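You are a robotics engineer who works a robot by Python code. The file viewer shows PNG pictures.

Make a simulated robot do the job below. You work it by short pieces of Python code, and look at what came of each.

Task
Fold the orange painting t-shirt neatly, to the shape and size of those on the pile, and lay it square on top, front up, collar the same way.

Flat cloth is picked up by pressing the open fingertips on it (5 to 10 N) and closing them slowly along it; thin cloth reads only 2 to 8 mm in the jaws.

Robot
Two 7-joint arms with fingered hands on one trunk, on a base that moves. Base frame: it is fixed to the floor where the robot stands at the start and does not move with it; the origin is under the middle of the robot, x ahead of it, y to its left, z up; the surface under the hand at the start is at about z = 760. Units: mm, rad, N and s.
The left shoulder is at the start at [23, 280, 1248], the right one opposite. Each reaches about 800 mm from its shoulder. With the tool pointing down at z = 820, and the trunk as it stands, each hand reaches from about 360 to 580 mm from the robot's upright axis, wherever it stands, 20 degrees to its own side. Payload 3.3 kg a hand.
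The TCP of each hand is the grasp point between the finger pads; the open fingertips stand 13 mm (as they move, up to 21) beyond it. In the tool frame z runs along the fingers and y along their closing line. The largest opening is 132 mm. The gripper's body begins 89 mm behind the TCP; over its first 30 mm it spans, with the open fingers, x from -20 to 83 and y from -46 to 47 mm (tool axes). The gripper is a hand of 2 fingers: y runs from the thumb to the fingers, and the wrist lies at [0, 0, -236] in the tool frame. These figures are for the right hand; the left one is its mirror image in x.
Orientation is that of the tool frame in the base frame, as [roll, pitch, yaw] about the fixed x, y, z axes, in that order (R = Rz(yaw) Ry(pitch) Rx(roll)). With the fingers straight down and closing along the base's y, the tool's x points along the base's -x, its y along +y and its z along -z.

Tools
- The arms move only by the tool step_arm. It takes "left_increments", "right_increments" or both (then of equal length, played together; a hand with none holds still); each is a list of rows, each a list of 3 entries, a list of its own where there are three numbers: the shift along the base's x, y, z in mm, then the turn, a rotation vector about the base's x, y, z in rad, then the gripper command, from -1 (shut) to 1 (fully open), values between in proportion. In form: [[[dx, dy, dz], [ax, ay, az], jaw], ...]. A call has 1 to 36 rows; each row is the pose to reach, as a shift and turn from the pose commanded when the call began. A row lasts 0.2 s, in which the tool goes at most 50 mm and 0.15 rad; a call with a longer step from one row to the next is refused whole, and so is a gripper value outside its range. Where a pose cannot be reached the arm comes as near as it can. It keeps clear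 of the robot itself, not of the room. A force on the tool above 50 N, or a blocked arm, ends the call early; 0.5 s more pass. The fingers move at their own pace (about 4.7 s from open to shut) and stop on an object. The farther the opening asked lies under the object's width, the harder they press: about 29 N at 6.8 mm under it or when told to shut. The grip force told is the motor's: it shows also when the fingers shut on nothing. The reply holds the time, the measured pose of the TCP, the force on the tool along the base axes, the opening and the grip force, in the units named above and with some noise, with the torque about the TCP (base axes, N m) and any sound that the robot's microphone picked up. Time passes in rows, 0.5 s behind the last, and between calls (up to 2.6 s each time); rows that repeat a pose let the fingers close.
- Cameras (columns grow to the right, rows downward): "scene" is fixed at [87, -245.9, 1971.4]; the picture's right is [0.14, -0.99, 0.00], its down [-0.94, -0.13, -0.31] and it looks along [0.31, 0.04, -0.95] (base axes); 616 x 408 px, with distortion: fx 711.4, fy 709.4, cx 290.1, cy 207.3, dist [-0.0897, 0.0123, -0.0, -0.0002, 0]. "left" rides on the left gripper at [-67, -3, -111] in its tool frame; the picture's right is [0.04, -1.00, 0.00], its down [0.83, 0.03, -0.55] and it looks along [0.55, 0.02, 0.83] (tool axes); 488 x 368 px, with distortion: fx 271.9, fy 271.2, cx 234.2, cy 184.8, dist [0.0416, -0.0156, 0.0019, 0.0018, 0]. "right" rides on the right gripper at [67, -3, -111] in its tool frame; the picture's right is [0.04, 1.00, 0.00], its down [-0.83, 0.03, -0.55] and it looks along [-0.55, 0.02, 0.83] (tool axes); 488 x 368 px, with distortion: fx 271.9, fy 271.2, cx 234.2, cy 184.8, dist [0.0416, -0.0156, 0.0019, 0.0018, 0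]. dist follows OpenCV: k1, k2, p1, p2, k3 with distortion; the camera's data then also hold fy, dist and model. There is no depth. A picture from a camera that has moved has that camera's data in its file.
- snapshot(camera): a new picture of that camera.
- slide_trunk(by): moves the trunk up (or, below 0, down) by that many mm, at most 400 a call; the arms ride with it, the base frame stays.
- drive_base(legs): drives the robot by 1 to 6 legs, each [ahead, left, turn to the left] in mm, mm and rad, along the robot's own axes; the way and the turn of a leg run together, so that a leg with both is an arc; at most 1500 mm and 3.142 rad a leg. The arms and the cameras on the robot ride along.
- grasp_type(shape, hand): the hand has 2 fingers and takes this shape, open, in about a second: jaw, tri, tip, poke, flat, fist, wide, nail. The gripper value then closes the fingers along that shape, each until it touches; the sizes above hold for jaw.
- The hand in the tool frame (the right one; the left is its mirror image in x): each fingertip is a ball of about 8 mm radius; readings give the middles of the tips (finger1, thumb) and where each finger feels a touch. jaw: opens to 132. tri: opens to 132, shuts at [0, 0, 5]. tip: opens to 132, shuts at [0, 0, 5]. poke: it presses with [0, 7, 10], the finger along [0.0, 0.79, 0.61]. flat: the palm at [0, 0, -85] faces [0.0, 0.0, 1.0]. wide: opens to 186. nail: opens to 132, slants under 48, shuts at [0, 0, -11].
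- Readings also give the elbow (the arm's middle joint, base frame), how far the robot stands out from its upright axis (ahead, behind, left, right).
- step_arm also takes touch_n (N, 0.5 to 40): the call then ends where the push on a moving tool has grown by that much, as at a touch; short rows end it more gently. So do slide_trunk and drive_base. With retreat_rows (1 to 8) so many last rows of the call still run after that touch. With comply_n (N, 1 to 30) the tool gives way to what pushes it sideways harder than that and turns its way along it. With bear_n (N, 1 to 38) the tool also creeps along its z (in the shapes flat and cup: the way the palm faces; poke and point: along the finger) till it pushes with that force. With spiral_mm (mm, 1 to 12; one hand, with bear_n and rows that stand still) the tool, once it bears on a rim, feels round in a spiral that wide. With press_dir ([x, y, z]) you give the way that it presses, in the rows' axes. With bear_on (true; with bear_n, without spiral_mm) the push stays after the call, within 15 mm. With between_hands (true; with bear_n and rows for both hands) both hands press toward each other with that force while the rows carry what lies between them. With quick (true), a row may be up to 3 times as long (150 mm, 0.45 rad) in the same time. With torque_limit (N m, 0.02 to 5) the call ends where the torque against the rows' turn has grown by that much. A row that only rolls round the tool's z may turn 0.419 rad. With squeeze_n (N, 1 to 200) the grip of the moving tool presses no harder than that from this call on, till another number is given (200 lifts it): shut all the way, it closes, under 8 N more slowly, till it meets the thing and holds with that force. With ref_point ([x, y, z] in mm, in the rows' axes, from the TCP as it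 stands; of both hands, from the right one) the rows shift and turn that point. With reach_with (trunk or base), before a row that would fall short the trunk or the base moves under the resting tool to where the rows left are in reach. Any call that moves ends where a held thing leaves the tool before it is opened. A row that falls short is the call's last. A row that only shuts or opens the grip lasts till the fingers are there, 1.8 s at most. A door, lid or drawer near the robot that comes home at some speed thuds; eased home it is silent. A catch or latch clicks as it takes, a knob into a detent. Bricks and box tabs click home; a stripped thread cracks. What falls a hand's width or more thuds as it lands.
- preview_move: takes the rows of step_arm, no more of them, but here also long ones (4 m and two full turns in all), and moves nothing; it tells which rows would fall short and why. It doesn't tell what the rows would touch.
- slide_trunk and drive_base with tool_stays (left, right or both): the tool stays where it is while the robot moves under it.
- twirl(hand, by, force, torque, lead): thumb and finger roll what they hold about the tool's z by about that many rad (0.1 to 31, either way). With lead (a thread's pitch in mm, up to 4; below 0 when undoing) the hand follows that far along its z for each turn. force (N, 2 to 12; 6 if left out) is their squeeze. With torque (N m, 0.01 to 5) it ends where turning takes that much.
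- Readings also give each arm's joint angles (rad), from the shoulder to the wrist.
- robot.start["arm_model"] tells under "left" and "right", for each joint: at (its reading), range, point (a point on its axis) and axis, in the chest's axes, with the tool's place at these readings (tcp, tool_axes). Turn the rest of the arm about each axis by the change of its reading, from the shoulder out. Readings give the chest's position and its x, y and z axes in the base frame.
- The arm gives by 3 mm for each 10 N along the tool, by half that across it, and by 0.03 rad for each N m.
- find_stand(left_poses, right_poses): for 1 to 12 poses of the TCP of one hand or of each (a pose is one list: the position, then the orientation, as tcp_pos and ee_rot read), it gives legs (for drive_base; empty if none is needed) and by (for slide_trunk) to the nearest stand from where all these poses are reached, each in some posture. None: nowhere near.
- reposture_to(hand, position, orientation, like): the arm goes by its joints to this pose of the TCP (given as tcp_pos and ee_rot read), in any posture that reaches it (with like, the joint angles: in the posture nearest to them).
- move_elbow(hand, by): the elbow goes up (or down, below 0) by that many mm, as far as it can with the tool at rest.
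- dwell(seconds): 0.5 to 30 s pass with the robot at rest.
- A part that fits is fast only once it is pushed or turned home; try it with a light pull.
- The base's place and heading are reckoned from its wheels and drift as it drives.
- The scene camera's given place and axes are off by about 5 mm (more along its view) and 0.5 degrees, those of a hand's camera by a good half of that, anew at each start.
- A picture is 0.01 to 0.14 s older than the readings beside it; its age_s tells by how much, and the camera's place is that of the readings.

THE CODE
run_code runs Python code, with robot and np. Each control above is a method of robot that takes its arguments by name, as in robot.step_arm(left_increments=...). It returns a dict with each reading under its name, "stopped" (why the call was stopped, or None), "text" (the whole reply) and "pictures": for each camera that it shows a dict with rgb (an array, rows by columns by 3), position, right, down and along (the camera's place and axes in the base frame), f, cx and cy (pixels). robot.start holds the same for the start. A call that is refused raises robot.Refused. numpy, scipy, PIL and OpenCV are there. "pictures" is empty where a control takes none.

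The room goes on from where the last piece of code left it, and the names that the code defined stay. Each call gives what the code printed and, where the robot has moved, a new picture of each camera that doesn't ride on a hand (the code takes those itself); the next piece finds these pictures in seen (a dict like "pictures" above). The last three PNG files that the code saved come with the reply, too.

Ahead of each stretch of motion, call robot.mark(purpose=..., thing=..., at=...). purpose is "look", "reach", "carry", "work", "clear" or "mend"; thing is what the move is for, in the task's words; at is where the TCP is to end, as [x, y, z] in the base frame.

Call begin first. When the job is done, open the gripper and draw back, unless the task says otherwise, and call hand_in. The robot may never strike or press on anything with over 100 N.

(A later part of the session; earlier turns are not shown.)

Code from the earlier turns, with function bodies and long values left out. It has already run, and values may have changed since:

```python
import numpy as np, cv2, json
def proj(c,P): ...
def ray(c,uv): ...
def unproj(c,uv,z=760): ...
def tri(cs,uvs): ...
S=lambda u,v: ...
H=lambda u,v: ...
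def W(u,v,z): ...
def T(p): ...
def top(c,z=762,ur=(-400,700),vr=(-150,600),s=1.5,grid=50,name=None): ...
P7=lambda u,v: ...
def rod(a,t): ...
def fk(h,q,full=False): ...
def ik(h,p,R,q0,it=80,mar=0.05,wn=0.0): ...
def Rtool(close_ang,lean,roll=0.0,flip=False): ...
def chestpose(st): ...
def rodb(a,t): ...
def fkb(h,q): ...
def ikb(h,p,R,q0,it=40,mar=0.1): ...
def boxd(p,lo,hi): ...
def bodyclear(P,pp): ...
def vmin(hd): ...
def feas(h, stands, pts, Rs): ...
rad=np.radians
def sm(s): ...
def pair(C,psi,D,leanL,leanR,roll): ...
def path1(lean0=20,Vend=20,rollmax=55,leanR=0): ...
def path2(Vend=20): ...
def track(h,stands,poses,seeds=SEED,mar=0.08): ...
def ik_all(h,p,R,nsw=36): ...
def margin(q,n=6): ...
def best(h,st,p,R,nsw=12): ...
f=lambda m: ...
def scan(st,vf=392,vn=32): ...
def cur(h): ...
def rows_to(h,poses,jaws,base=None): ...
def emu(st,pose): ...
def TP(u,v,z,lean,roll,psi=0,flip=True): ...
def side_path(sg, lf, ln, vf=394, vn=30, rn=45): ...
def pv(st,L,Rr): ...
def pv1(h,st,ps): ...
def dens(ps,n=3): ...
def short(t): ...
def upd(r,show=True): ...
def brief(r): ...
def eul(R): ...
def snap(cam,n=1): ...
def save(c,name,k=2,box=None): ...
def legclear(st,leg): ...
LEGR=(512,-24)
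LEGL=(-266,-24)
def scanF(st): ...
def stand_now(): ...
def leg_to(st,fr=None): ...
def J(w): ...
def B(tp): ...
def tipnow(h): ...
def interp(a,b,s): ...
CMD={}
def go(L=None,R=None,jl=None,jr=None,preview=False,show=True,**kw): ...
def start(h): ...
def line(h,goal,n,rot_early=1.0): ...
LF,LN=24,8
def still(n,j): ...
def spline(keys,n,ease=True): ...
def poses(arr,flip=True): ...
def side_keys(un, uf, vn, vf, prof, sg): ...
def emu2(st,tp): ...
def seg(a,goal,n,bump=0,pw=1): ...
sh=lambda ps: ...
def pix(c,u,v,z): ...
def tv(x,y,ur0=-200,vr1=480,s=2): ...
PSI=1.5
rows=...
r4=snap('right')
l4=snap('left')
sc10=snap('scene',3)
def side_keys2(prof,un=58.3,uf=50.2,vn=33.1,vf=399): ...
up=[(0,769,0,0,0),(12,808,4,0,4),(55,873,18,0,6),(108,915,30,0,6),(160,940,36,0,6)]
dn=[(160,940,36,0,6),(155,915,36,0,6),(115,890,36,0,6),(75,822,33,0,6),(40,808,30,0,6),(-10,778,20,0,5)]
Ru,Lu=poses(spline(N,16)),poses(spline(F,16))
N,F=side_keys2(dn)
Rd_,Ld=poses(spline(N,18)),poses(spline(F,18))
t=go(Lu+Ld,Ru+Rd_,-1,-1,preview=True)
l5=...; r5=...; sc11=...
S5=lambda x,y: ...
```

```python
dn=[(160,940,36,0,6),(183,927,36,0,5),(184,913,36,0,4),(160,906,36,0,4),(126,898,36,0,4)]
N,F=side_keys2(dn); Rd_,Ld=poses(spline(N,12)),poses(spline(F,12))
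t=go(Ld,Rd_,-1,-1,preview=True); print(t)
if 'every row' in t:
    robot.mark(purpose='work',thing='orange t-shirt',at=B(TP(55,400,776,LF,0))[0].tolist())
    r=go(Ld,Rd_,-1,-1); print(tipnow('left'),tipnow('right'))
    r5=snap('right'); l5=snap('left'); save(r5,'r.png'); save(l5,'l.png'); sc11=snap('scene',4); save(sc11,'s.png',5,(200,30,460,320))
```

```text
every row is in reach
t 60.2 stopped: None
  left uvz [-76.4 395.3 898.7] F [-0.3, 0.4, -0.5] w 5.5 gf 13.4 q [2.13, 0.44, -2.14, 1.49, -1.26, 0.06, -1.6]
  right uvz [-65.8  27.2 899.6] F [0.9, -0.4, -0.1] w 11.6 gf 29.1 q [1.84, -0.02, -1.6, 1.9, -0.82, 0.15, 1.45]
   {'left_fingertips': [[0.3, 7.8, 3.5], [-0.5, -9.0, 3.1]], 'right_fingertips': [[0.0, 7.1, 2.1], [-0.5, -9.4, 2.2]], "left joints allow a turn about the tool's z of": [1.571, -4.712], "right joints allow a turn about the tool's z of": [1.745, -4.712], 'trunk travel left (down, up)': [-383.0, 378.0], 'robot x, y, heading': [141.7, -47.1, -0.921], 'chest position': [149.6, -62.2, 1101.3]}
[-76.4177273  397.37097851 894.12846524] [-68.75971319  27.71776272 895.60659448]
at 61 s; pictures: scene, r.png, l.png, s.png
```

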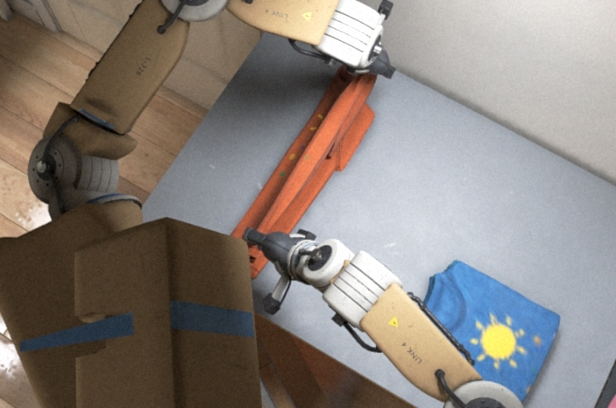

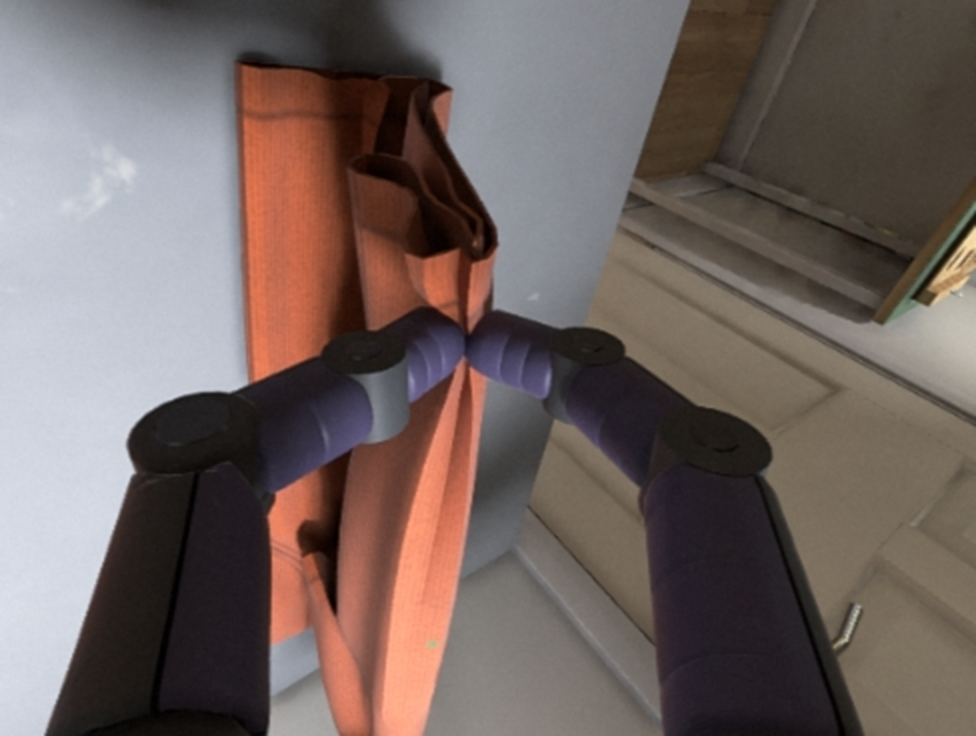

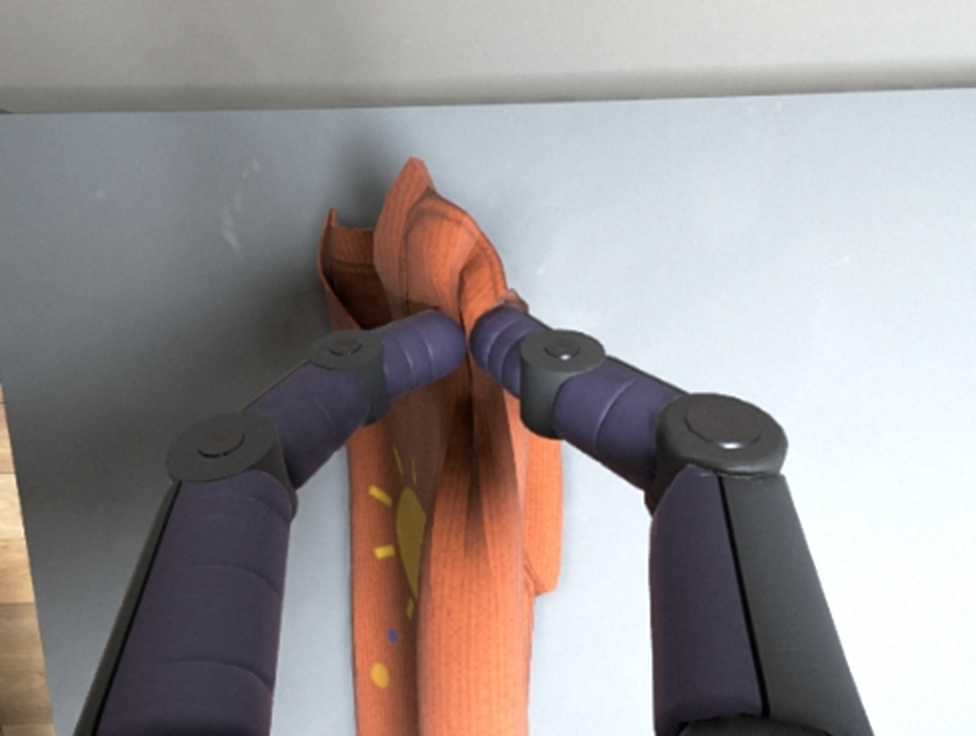

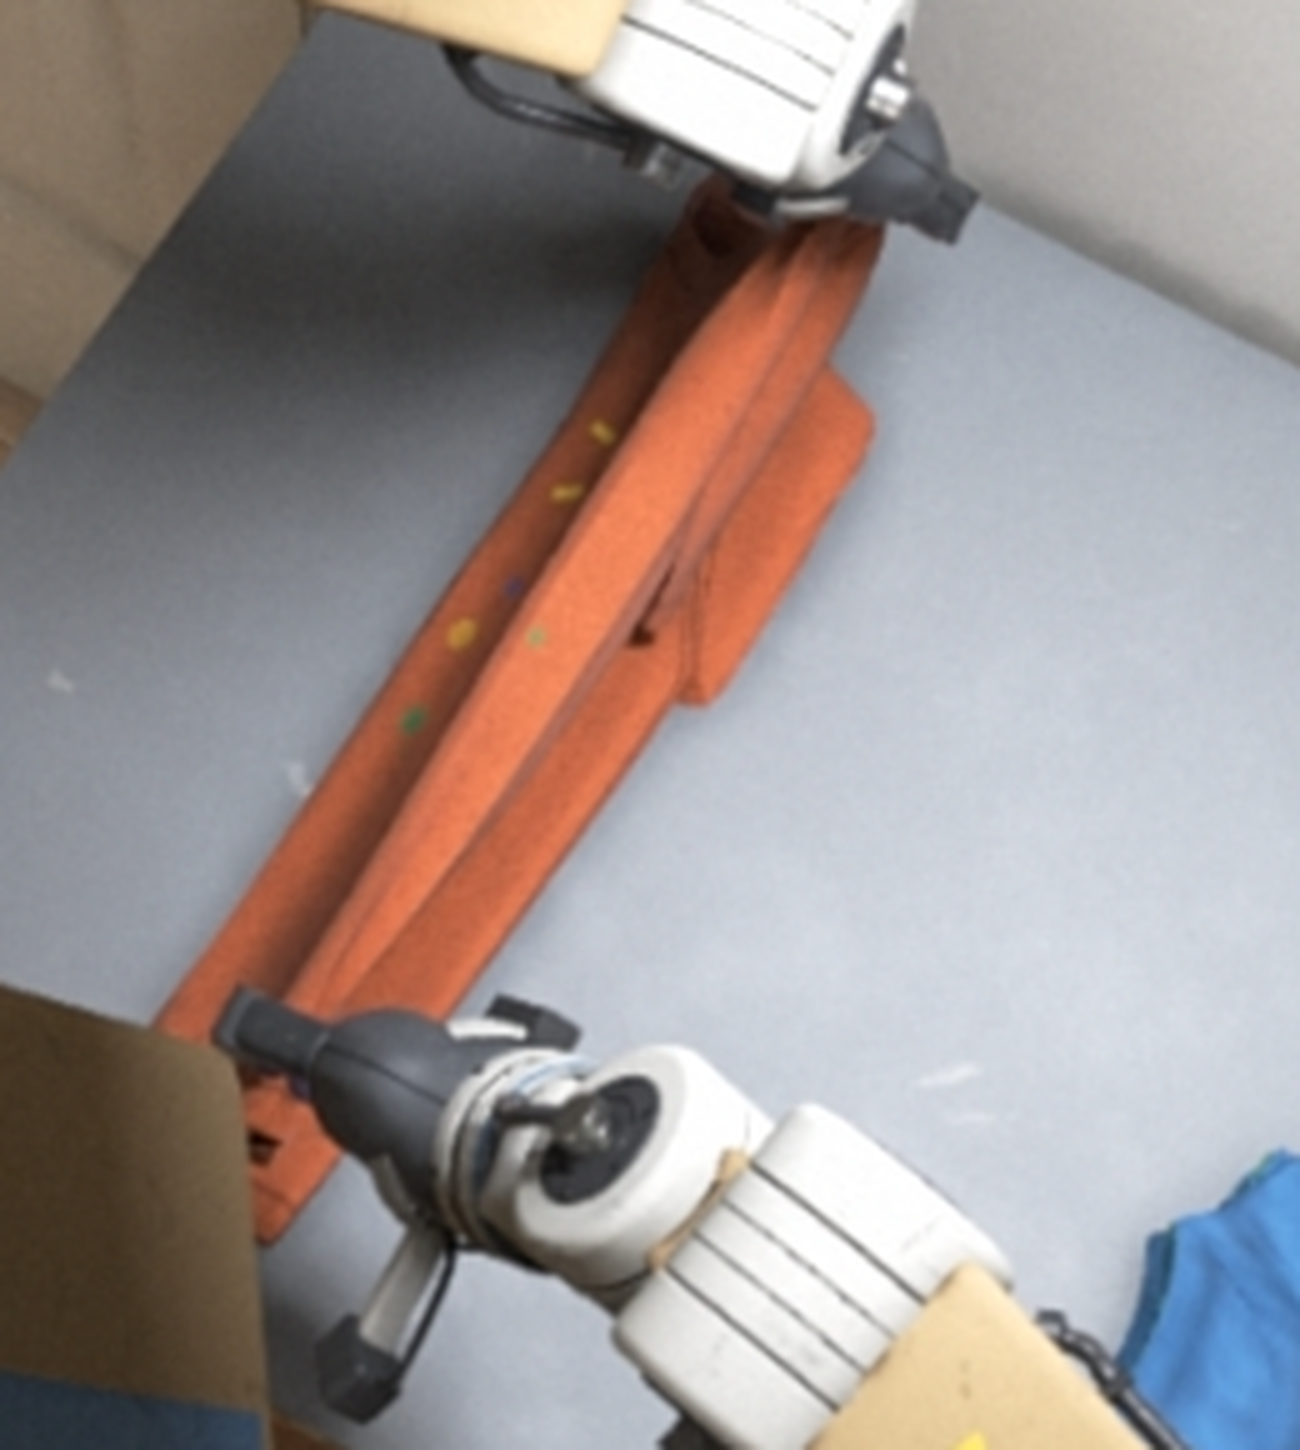

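```python
dn=[(126,898,36,0,4),(98,877,36,0,4),(76,832,34,0,4),(42,813,30,0,4),(16,797,26,0,4),(-2,781,20,0,3)]
N,F=side_keys2(dn); Rd_,Ld=poses(spline(N,17)),poses(spline(F,17))
t=go(Ld,Rd_,-1,-1,preview=True); print(t)
if 'every row' in t:
    robot.mark(purpose='work',thing='orange t-shirt',at=Ld[-1][0].tolist())
    r=go(Ld,Rd_,-1,-1); print(tipnow('left'),tipnow('right'))
    r5=snap('right'); l5=snap('left'); save(r5,'r.png'); save(l5,'l.png'); sc12=snap('scene',4); top(sc12,772,ur=(-200,260),vr=(-60,480),s=2,grid=25,name='s.png')
```

```text
every row is in reach
t 65.7 stopped: None
  left uvz [ 50.9 398.7 781.9] F [-0.3, 0.2, 0.0] w 5.5 gf 12.8 q [1.74, -0.07, -2.26, 0.75, -1.09, 0.14, -1.67]
  right uvz [ 61.2  31.2 783.1] F [0.5, -0.2, 0.4] w 11.4 gf 29.1 q [1.76, 0.1, -1.86, 1.91, -0.89, 0.01, 1.24]
   {'left_fingertips': [[0.3, 7.8, 3.5], [-0.5, -9.0, 3.1]], 'right_fingertips': [[0.0, 7.1, 2.1], [-0.5, -9.4, 2.2]], "left joints allow a turn about the tool's z of": [1.571, -6.283], "right joints allow a turn about the tool's z of": [1.92, -4.363], 'trunk travel left (down, up)': [-383.0, 378.0], 'robot x, y, heading': [141.6, -47.1, -0.921], 'chest position': [149.2, -63.2, 1099.8]}
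[ 50.79726111 400.77110378 777.34275279] [ 59.44386655  31.75324335 778.45309435]
at 66 s; pictures: scene, r.png, l.png, s.png
```

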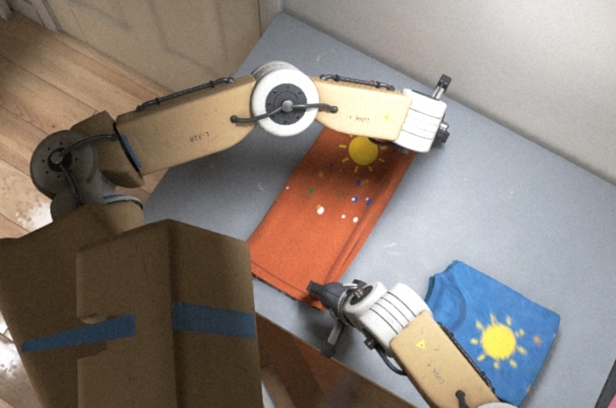

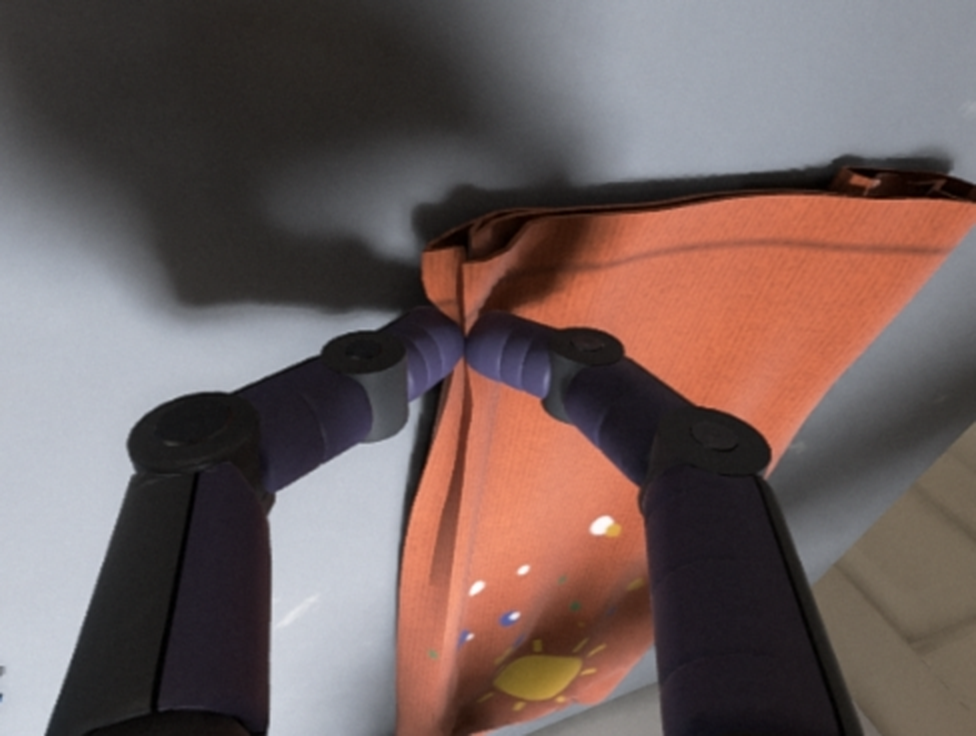

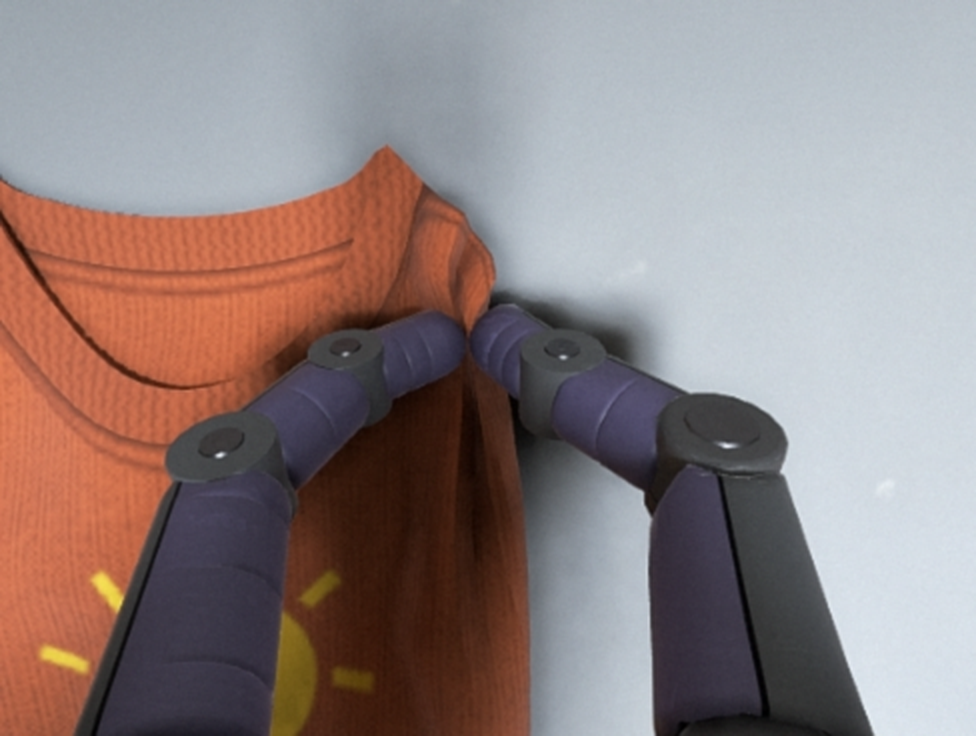

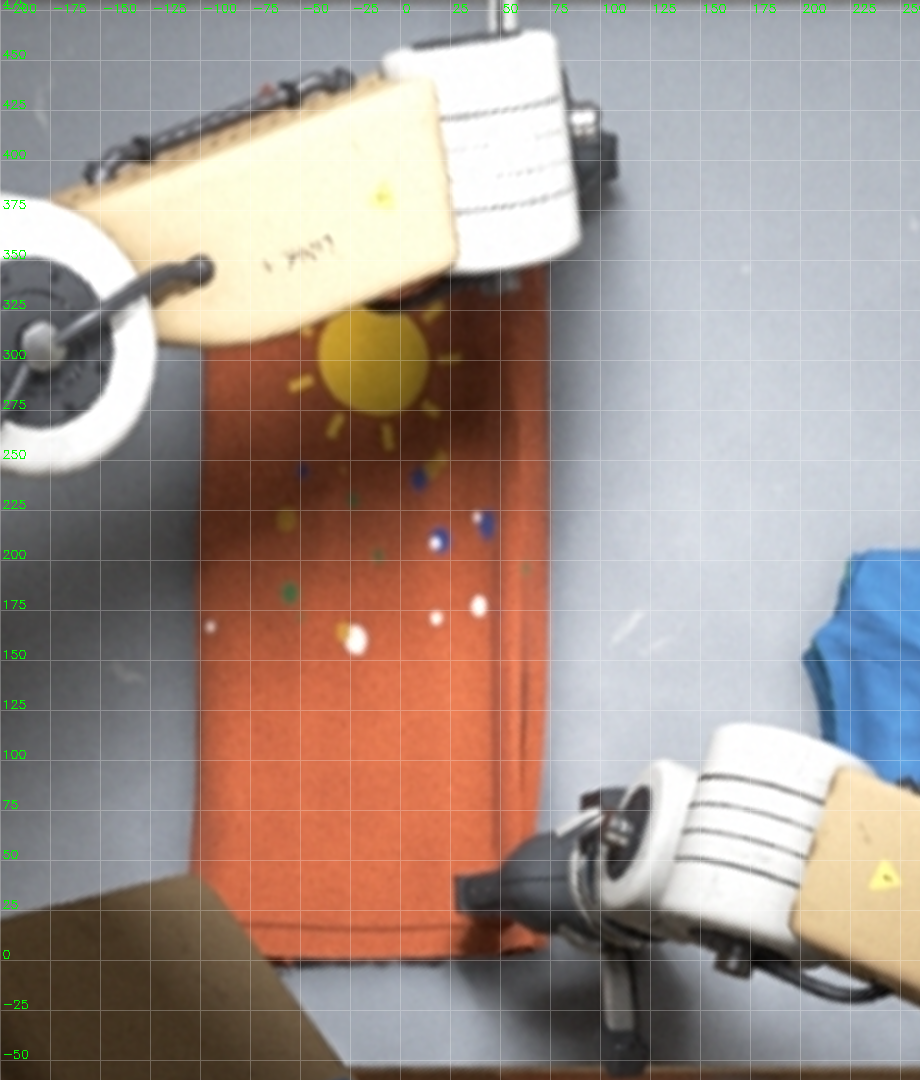

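```python
rel=[(-2,781,20,0,3),(-4,781,19,0,3),(-9,783,17,0,3),(-13,785,15,0,3),(-15,788,14,0,3),(-17,798,13,0,3),(-19,817,10,0,3),(-20,840,6,0,0)]
N,F=side_keys2(rel); Rr,Lr=poses(N),poses(F); jr=[J(w) for w in(18,26,32,36,40,42,46,50)]
t=go(Lr,Rr,jr,jr,preview=True); print(t)
if 'every row' in t:
    robot.mark(purpose='clear',thing='orange t-shirt',at=Lr[-1][0].tolist())
    r=go(Lr,Rr,jr,jr)
    r7=snap('right'); l7=snap('left'); save(r7,'r.png'); save(l7,'l.png'); sc13=snap('scene',4); top(sc13,772,ur=(-200,260),vr=(-60,480),s=2,grid=25,name='s.png')
```

```text
every row is in reach
t 69.2 stopped: None
  left uvz [ 69.4 397.5 840.4] F [0.0, 0.0, -0.3] w 49.0 gf 0.0 q [1.81, -0.17, -2.26, 0.55, -1.2, 0.29, -1.78]
  right uvz [ 77.3  32.4 842.8] F [-0.1, 0.1, 0.2] w 49.4 gf 0.1 q [2.0, -0.05, -1.76, 1.93, -1.12, 0.14, 1.46]
   {'left_fingertips': [[0.1, 33.3, 4.9], [0.8, -33.4, 5.0]], 'right_fingertips': [[0.4, 33.2, 4.7], [-0.3, -32.8, 4.5]], "left joints allow a turn about the tool's z of": [1.396, -5.061], "right joints allow a turn about the tool's z of": [1.571, -4.538], 'trunk travel left (down, up)': [-383.0, 378.0], 'robot x, y, heading': [141.6, -47.1, -0.921], 'chest position': [149.1, -63.0, 1100.6]}
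at 69 s; pictures: scene, r.png, l.png, s.png
```

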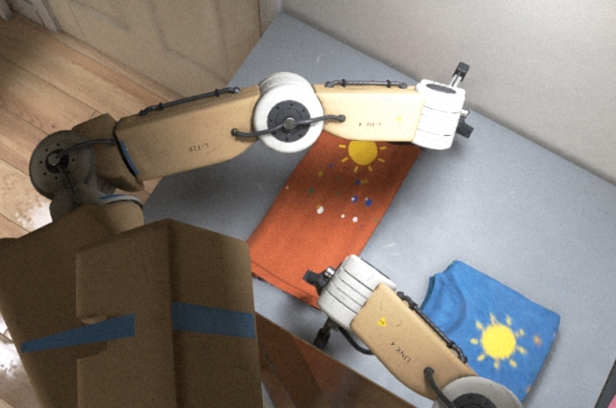

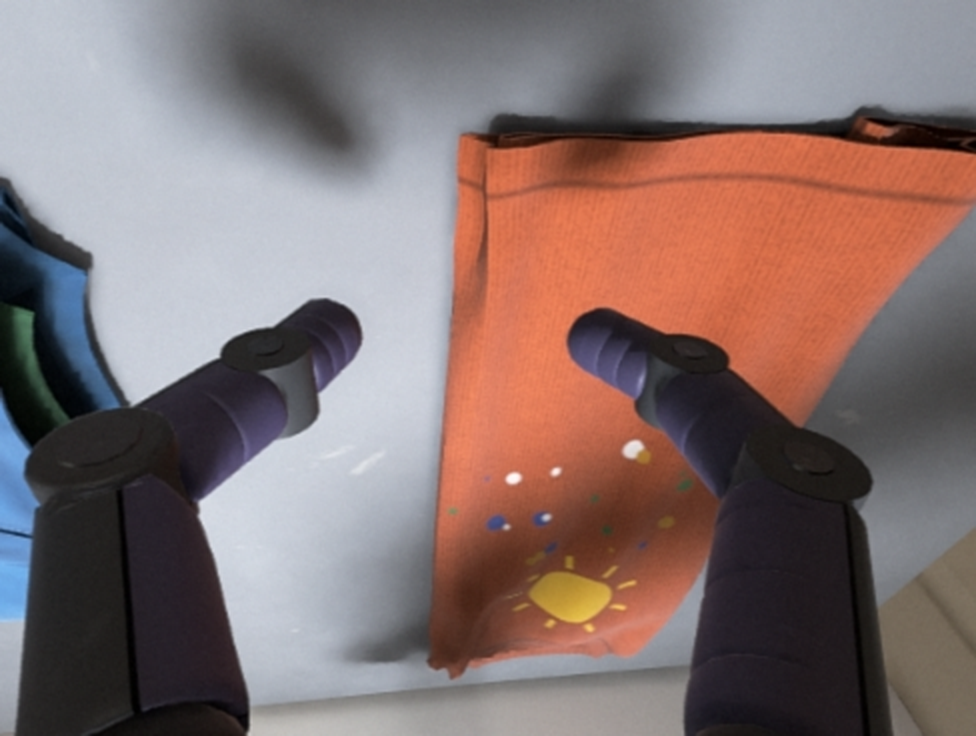

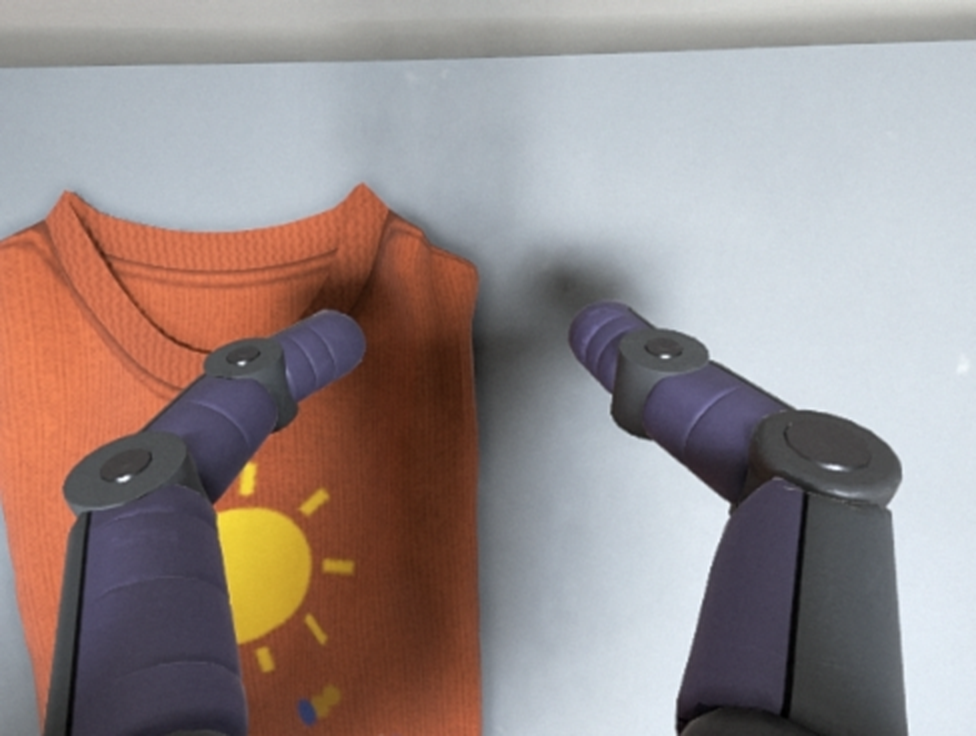

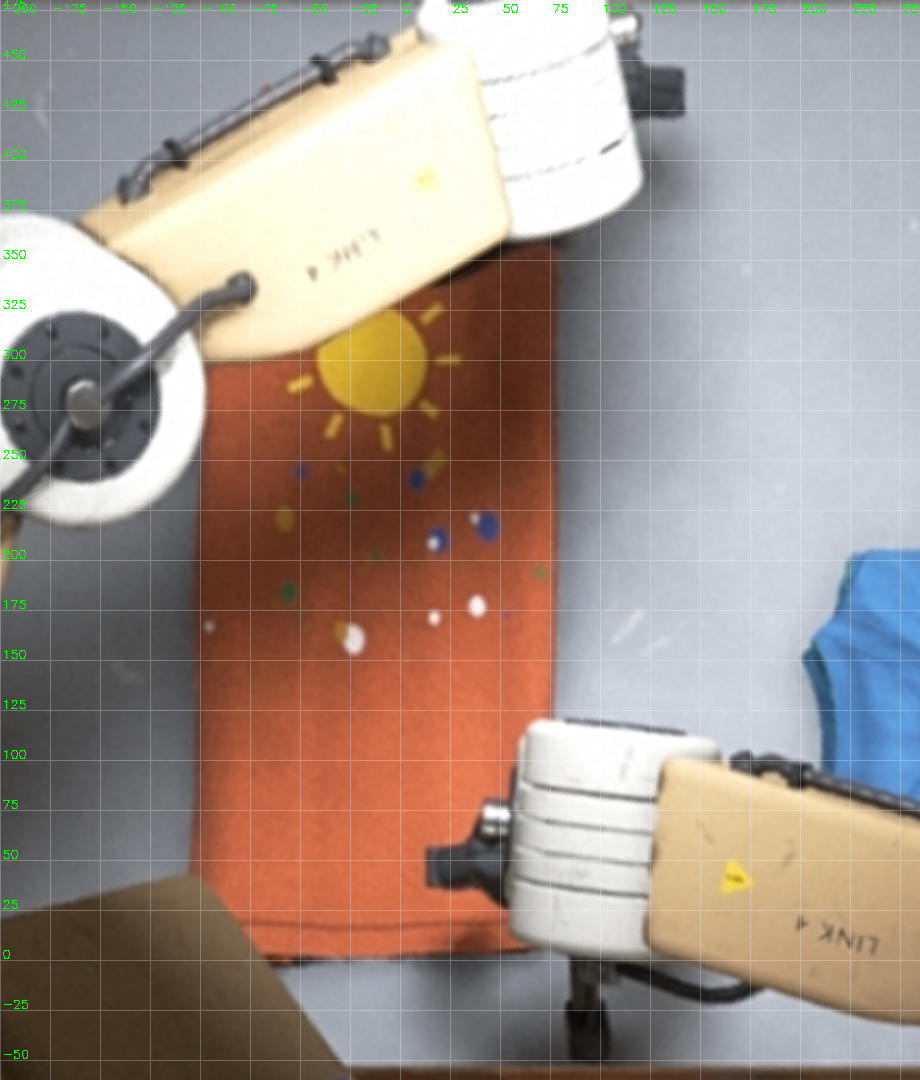

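```python
def PP(u,v,z,psi,D,lL,lR,rL=0,rR=0):
    n=np.array([-np.sin(rad(psi)),np.cos(rad(psi))])
    return TP(u-n[0]*D/2,v-n[1]*D/2,z,lL,rL,psi),TP(u+n[0]*D/2,v+n[1]*D/2,z,lR,rR,psi)
def pvseq(seq):
    L=[emu2(st,x[0]) for st,x in seq]; R=[emu2(st,x[1]) for st,x in seq]
    t=go(L,R,-.2,-.2,preview=True)
    return ' / '.join(l.split(' ')[0]+short(l) for l in t.split('\n'))
def fullseq(stC,stD,lL=28,lR=-10,rR=(-45,-35,-20),rL=(0,0,-0)):
    return [(stC,PP(-12,211,860,-90,138,lL,lR)),(stC,PP(-12,211,772,-90,138,lL,lR)),(stC,PP(-12,211,900,-90,138,lL,lR)),(stC,PP(-12,211,990,-90,138,lL,lR)),
      (stD,PP(150,105,1005,0,138,lL,lR,rL[0],rR[0])),(stD,PP(245,105,985,0,138,lL,lR,rL[0],rR[0])),(stD,PP(320,105,905,0,138,lL,lR,rL[1],rR[1])),(stD,PP(404,105,835,0,138,lL,lR,rL[2],rR[2])),(stD,PP(430,105,890,0,138,lL,lR,rL[2],rR[2]))]
CMD.clear()
for dz in(-146,):
  stC=(55,-215,rad(10),dz)
  for uD,hD in((380,10),(420,10),(460,10),(420,20),(460,20),(500,20),(400,0)):
    v=-235
    while legclear((uD,v,rad(hD),0),LEGR)<25: v-=5
    for dz2 in(-146,-60):
        print(uD,v,hD,dz2,pvseq(fullseq(stC,(uD,v,rad(hD),dz2))))
```

```text
380 -335 10 -146 left[1, 2, 3, 4, 8, 9|joint 3, 7 at its |16.0] / right[1, 3, 4, 5|joint 5, 7 at its |2.0]
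380 -335 10 -60 left[1, 2, 3, 4, 7, 8, 9|joint 3, 7 at its |16.0] / right[1, 3, 4, 5|joint 5, 7 at its |2.0]
420 -335 10 -146 left[1, 2, 3, 4, 8, 9|joint 3, 7 at its |16.0] / right[1, 3, 4, 5, 6|joint 5, 7 at its |2.0]
420 -335 10 -60 left[1, 2, 3, 4, 8, 9|joint 3, 7 at its |16.0] / right[1, 3, 4, 5, 6|joint 5, 7 at its |2.0]
460 -350 10 -146 left[1, 2, 3, 4, 8|joint 3, 7 at its |16.0] / right[1, 3, 4, 5, 6|joint 5, 7 at its |2.0]
460 -350 10 -60 left[1, 2, 3, 4|joint 3, 7 at its |16.0] / right[1, 3, 4, 5, 6, 7, 8|joint 5, 7 at its |2.0]
420 -350 20 -146 left[1, 2, 3, 4, 8, 9|joint 3, 7 at its |16.0] / right[1, 3, 4|joint 5, 7 at its |2.0]
420 -350 20 -60 left[1, 2, 3, 4, 7, 8, 9|joint 3, 7 at its |16.0] / right[1, 3, 4|joint 5, 7 at its |2.0]
460 -350 20 -146 left[1, 2, 3, 4, 8, 9|joint 3, 7 at its |16.0] / right[1, 3, 4, 5|joint 5, 7 at its |2.0]
460 -350 20 -60 left[1, 2, 3, 4, 8, 9|joint 3, 7 at its |16.0] / right[1, 3, 4, 5|joint 5, 7 at its |2.0]
500 -345 20 -146 left[1, 2, 3, 4, 8|joint 3, 7 at its |16.0] / right[1, 3, 4, 5, 6|joint 5, 7 at its |2.0]
500 -345 20 -60 left[1, 2, 3, 4, 9|joint 3, 7 at its |16.0] / right[1, 3, 4, 5, 6|joint 5, 7 at its |2.0]
400 -335 0 -146 left[1, 2, 3, 4, 8, 9|joint 3, 7 at its |16.0] / right[1, 3, 4, 5, 6, 7, 8|joint 5, 7 at its |2.0]
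400 -335 0 -60 left[1, 2, 3, 4, 5, 8, 9|joint 3, 7 at its |16.0] / right[1, 3, 4, 5, 6, 7, 8, 9|joint 5, 7 at its |2.0]
at 69 s; pictures: scene
```

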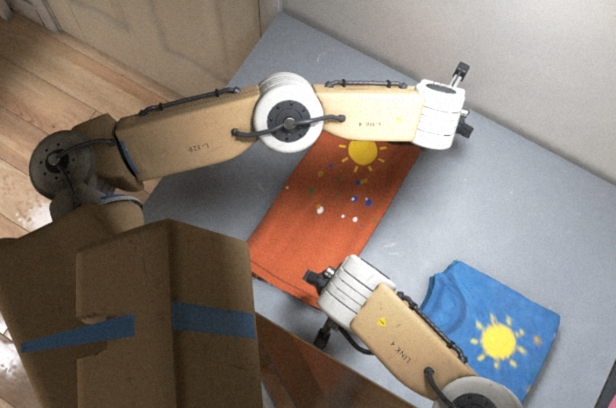

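```python
def PP(u,v,z,psi,D,lL,lR,rL=0,rR=0):
    n=np.array([-np.sin(rad(psi)),np.cos(rad(psi))])
    return TP(u-n[0]*D/2,v-n[1]*D/2,z,lL,rL,psi,False),TP(u+n[0]*D/2,v+n[1]*D/2,z,lR,rR,psi,False)
for dz in(-146,):
  stC=(55,-215,rad(10),dz)
  for uD,hD in((380,10),(420,10),(460,10),(420,20),(460,20),(500,20),(500,30)):
    v=-235
    while legclear((uD,v,rad(hD),0),LEGR)<25: v-=5
    for dz2 in(-146,-60):
        print(uD,v,hD,dz2,pvseq(fullseq(stC,(uD,v,rad(hD),dz2),lL=20,lR=-10)))
```

```text
380 -335 10 -146 left[8, 9|the arm would meet|71.0] / right[5|the arm would meet|14.0]
380 -335 10 -60 left[8, 9|the arm would meet|73.0] / right[5|the arm is stretch|8.0]
420 -335 10 -146 left[8, 9|the arm would meet|24.0] / right[5, 6|the arm would meet|51.0]
420 -335 10 -60 left[8, 9|the arm would meet|24.0] / right[5, 6|the arm would meet|43.0]
460 -350 10 -146 right[5, 6|the arm would meet|108.0]
460 -350 10 -60 right[5, 6, 7, 8|the arm would meet|97.0]
420 -350 20 -146 left[8, 9|the arm would meet|85.0]
420 -350 20 -60 left[8, 9|the arm would meet|73.0]
460 -350 20 -146 left[8, 9|the arm would meet|24.0] / right[5|the arm is stretch|27.0]
460 -350 20 -60 left[8, 9|the arm would meet|24.0] / right[5|the arm would meet|20.0]
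500 -345 20 -146 left[9|the arm would meet|10.0] / right[5, 6|the arm would meet|68.0]
500 -345 20 -60 right[5, 6|the arm would meet|57.0]
500 -360 30 -146 left[8, 9|the arm would meet|49.0] / right[5|the arm is stretch|10.0]
500 -360 30 -60 left[8, 9|the arm would meet|49.0] / right[5|the arm is stretch|5.0]
at 69 s; pictures: scene
```

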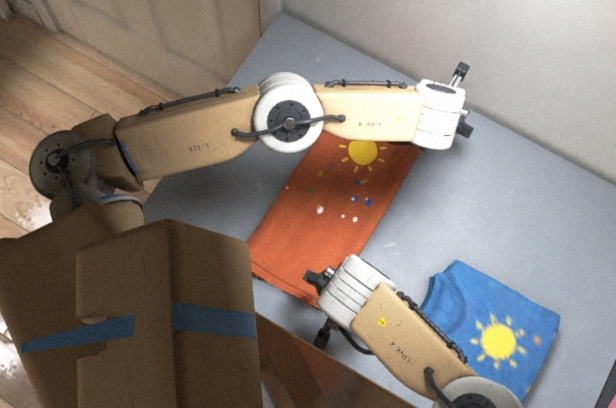

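```python
LEGR2=(585,-24)
def seq2(stC,stD,lL,lR,rR,u0=240):
    return [(stC,PP(-12,211,860,-90,138,lL,lR)),(stC,PP(-12,211,772,-90,138,lL,lR)),(stC,PP(-12,211,995,-90,138,lL,lR)),
      (stD,PP(u0-15,112,1005,0,138,lL,lR,0,rR[0])),(stD,PP(u0,105,985,0,138,lL,lR,0,rR[0])),(stD,PP(320,105,905,0,138,lL,lR,0,rR[1])),(stD,PP(410,100,830,0,138,lL,lR,0,rR[2])),(stD,PP(425,100,890,0,138,lL,lR,5,rR[2]))]
stC=(55,-215,rad(10),-146)
for uD,hD in((450,10),(480,15),(500,20),(520,20),(530,25),(560,30)):
    v=-235
    while min(legclear((uD,v,rad(hD),0),l) for l in(LEGR,LEGR2))<25: v-=5
    for lL,lR in((20,-5),(25,5),(30,10)):
        print(uD,v,hD,lL,lR,pvseq(seq2(stC,(uD,v,rad(hD),-146),lL,lR,(-45,-35,-20))))
```

```text
450 -345 10 20 -5 right[4|the arm would meet|13.0]
450 -345 10 25 5 everyok
450 -345 10 30 10 left[7|the arm would meet|7.0] / right[1, 3, 4|the arm would meet|16.0]
480 -350 15 20 -5 right[4|the arm would meet|8.0]
480 -350 15 25 5 everyok
480 -350 15 30 10 right[1, 3, 4|the arm would meet|16.0]
500 -355 20 20 -5 everyok
500 -355 20 25 5 everyok
500 -355 20 30 10 right[1, 3, 4|the arm would meet|16.0]
520 -355 20 20 -5 right[4|the arm would meet|14.0]
520 -355 20 25 5 everyok
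520 -355 20 30 10 right[1, 3, 4|the arm would meet|16.0]
530 -360 25 20 -5 everyok
530 -360 25 25 5 everyok
530 -360 25 30 10 right[1, 3, 4|the arm would meet|16.0]
560 -360 30 20 -5 everyok
560 -360 30 25 5 everyok
560 -360 30 30 10 right[1, 3, 4|the arm would meet|16.0]
at 69 s; pictures: scene
```

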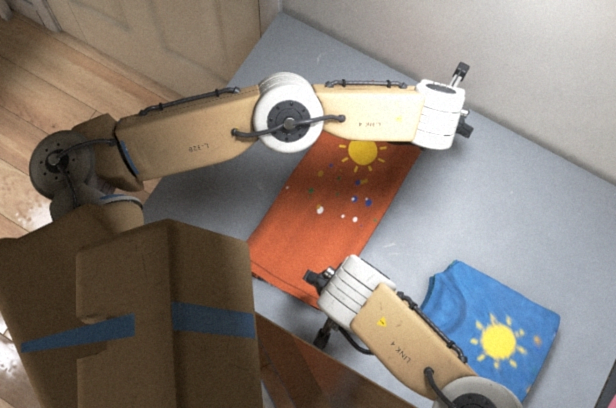

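```python
lL,lR=20,-6
hv=PP(-12,211,880,-90,138,lL,lR)
gL,gR=emu2(stC,hv[0]),emu2(stC,hv[1])
L=seg(start('left'),gL,12,10); R=seg(start('right'),gR,12,10)
t=go(L,R,J(56),J(56),preview=True); print(t, min(np.linalg.norm(a[0]-b[0]) for a,b in zip(L,R)))
lg=leg_to(stC); u,v,hd=stand_now()[:3]; cl=[]
for i in range(20):
    hm=hd+lg[2]/40; u+=(-lg[0]*np.sin(hm)-lg[1]*np.cos(hm))/20; v+=(lg[0]*np.cos(hm)-lg[1]*np.sin(hm))/20; hd+=lg[2]/20; cl.append(legclear((u,v,hd,0),LEGL))
print(lg,np.round(cl))
if 'every row' in t and min(cl)>25:
    robot.mark(purpose='reach',thing='orange t-shirt',at=W(57,211,776).tolist())
    r=go(L,R,J(56),J(56))
    if not r['stopped']:
        r=upd(robot.drive_base(legs=[lg])); CMD.clear(); print(np.round(stand_now(),3),tipnow('left'),tipnow('right'))
        r14=snap('right'); l14=snap('left'); sc14=snap('scene',3)
        top(l14,771,ur=(-200,200),vr=(-60,480),s=2,grid=25,name='t_l.png'); top(r14,771,ur=(-200,200),vr=(-60,480),s=2,grid=25,name='t_r.png'); top(sc14,771,ur=(-200,200),vr=(-60,480),s=2,grid=25,name='s.png')
```

```text
every row is in reach 140.23301100234497
[38.32428498319542, -124.0485911003684, 0.6958525264927315] [38. 41. 44. 46. 48. 50. 52. 53. 54. 55. 55. 55. 56. 57. 58. 59. 60. 61.
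 63. 64.]
t 72.8 stopped: None
  left uvz [ 96.1 183.7 884.2] F [0.0, 0.3, -0.2] w 54.6 gf 0.0 q [1.92, 0.24, -1.76, 1.38, -1.18, 0.48, -0.49]
  right uvz [204.7  95.1 884.1] F [-0.1, 0.1, 0.4] w 54.9 gf 0.0 q [2.15, 0.07, -2.03, 1.55, -1.04, 0.51, 0.13]
   {'left_fingertips': [[0.2, 35.2, 5.1], [0.5, -36.1, 5.3]], 'right_fingertips': [[1.0, 35.0, 5.8], [0.2, -35.7, 4.6]], "left joints allow a turn about the tool's z of": [2.967, -3.665], "right joints allow a turn about the tool's z of": [2.967, -3.491], 'trunk travel left (down, up)': [-383.0, 378.0], 'robot x, y, heading': [141.6, -47.1, -0.921], 'chest position': [149.0, -63.0, 1101.6]}
t 75.1 stopped: None
  left uvz [-82.9 207.8 884.8] F [-0.3, 0.2, -0.1] w 54.6 gf 0.0 q [1.92, 0.24, -1.76, 1.38, -1.18, 0.48, -0.49]
  right uvz [ 57.  207.7 884.3] F [-0.2, 0.0, 0.2] w 54.9 gf 0.0 q [2.15, 0.07, -2.03, 1.55, -1.04, 0.51, 0.13]
   {'left_fingertips': [[0.2, 35.2, 5.1], [0.5, -36.1, 5.3]], 'right_fingertips': [[1.0, 35.0, 5.8], [0.2, -35.7, 4.6]], 'trunk travel left (down, up)': [-384.0, 377.0], 'robot x, y, heading': [103.8, -170.1, -0.226], 'chest position': [120.5, -173.1, 1101.7]}
[ 5.67970e+01 -2.17979e+02  1.74000e-01 -1.45500e+02] [-81.17779882 207.82212254 880.10658076] [ 56.43020426 207.73617489 879.3275376 ]
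at 75 s; pictures: scene, t_l.png, t_r.png, s.png
```

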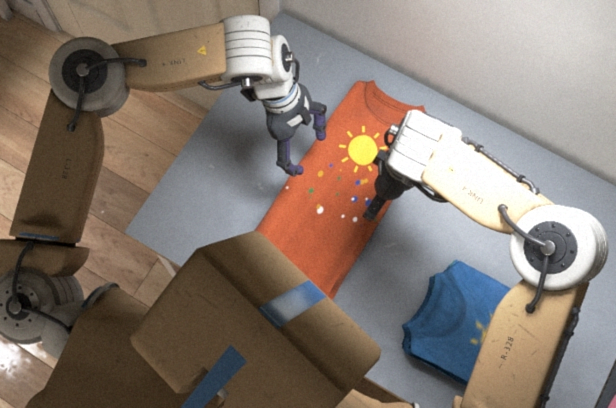

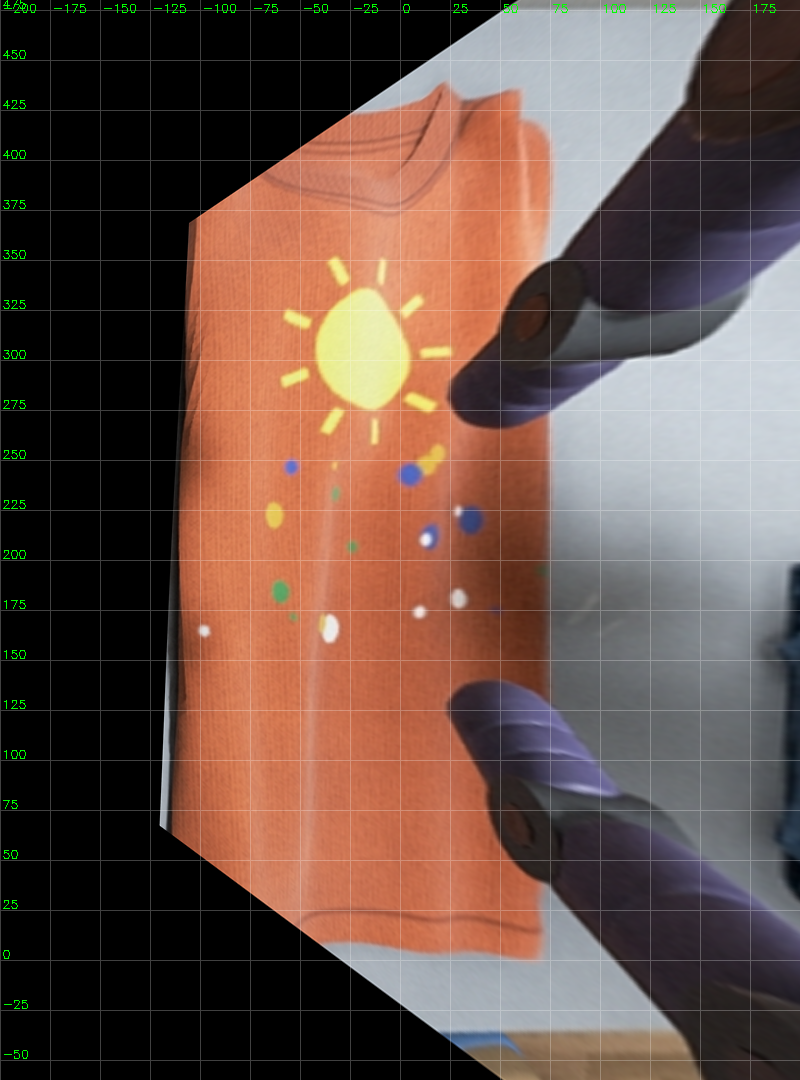

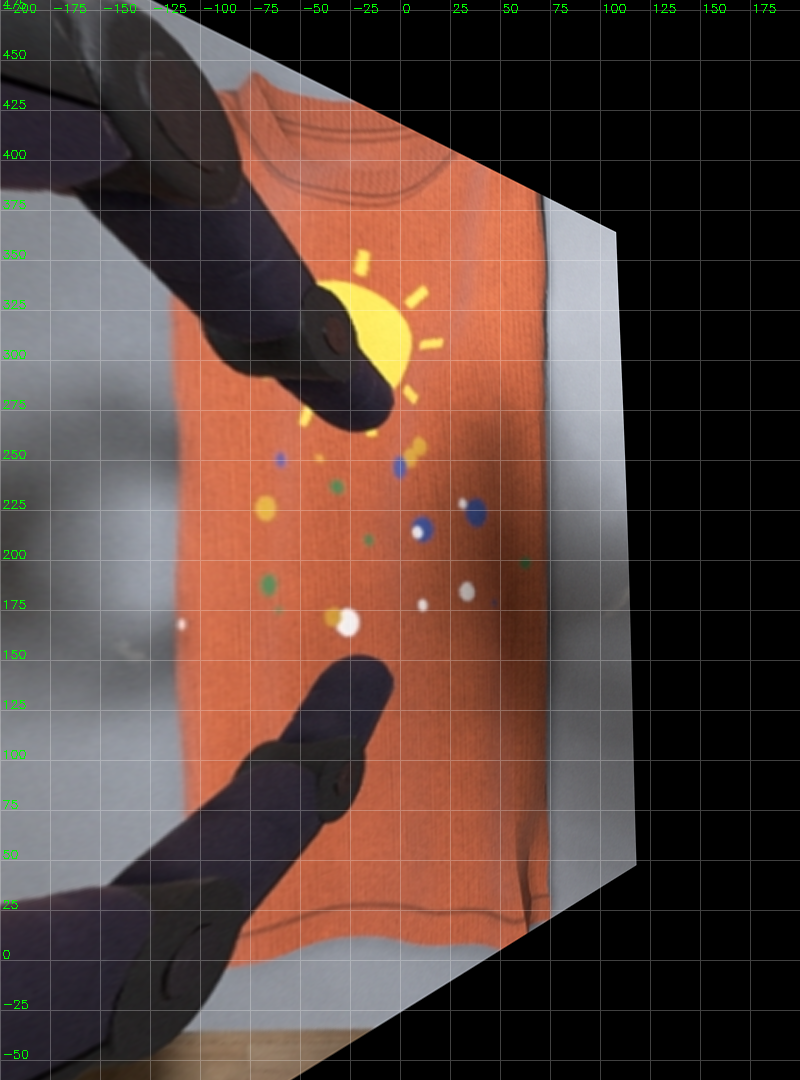

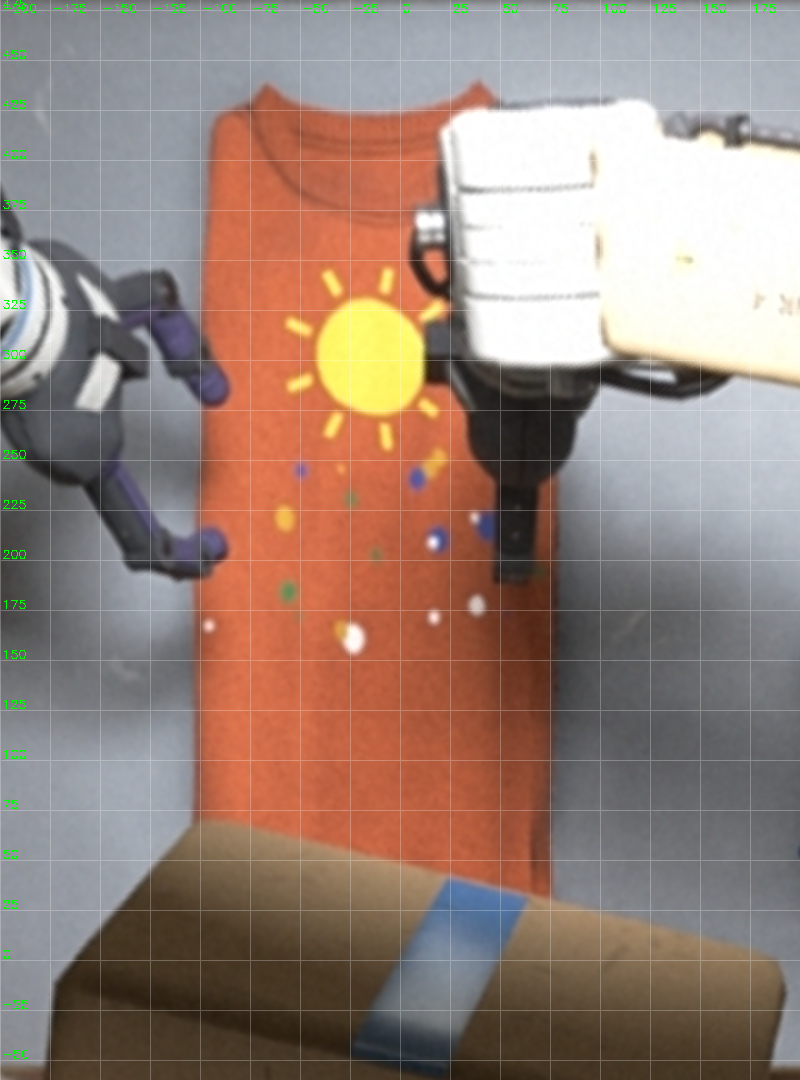

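```python
hv=PP(-18.5,214.5,786,-90,141,lL,lR)
L=line('left',B(hv[0]),8); R=line('right',B(hv[1]),8)
t=go(L,R,J(56),J(56),preview=True); print(t)
if 'every row' in t:
    robot.mark(purpose='reach',thing='orange t-shirt',at=W(52,214.5,779).tolist())
    r=go(L,R,J(56),J(56)); print(tipnow('left'),tipnow('right'))
    rows=[[[0,0,-z],[0,0,0],J(56)] for z in(3,6,8,8,8,8,8)]
    r=upd(robot.step_arm(left_increments=rows,right_increments=rows,bear_n=8,press_dir=[0,0,-1])); CMD.clear()
    print(tipnow('left'),tipnow('right'))
    r4=snap('right'); l4=snap('left'); save(r4,'r.png'); save(l4,'l.png')
```

```text
every row is in reach
t 77.1 stopped: None
  left uvz [-90.1 214.6 790.4] F [-0.3, 0.0, -0.1] w 54.7 gf 0.0 q [1.73, 0.23, -1.85, 1.32, -1.05, 0.35, -0.58]
  right uvz [ 52.8 214.7 791. ] F [0.0, 0.0, 0.2] w 54.9 gf 0.1 q [1.94, 0.03, -2.11, 1.48, -0.95, 0.33, 0.09]
   {'left_fingertips': [[0.2, 35.2, 5.1], [0.5, -36.1, 5.3]], 'right_fingertips': [[1.0, 35.0, 5.8], [0.2, -35.7, 4.6]], "left joints allow a turn about the tool's z of": [2.793, -3.84], "right joints allow a turn about the tool's z of": [3.142, -3.316], 'trunk travel left (down, up)': [-384.0, 377.0], 'robot x, y, heading': [103.7, -169.9, -0.226], 'chest position': [120.8, -173.1, 1101.7]}
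[-88.40831546 214.63499221 785.70485366] [ 52.29895149 214.69448012 786.02809579]
t 79.0 stopped: None
  left uvz [-90.1 215.3 776.4] F [-1.0, 0.7, 9.1] w 56.3 gf 0.0 q [1.7, 0.22, -1.86, 1.29, -1.03, 0.34, -0.6]
  right uvz [ 53.1 214.7 776.7] F [0.1, 0.0, 7.8] w 56.0 gf 0.1 q [1.9, 0.02, -2.12, 1.46, -0.94, 0.31, 0.08]
   {'left_mean force': [-0.69, 0.6, 8.87], 'left_fingertips': [[0.1, 35.7, 5.1], [-0.1, -35.5, 4.7]], 'right_mean force': [-0.22, -0.31, 8.24], 'right_fingertips': [[1.0, 35.0, 5.8], [-0.1, -37.2, 4.2]], "left joints allow a turn about the tool's z of": [2.793, -3.84], "right joints allow a turn about the tool's z of": [3.142, -3.316], 'trunk travel left (down, up)': [-384.0, 377.0], 'robot x, y, heading': [103.7, -169.9, -0.226], 'chest position': [119.5, -172.8, 1101.7]}
[-88.35130357 215.31436274 771.7100379 ] [ 52.60425879 214.71856502 771.72916375]
at 79 s; pictures: scene, r.png, l.png
```

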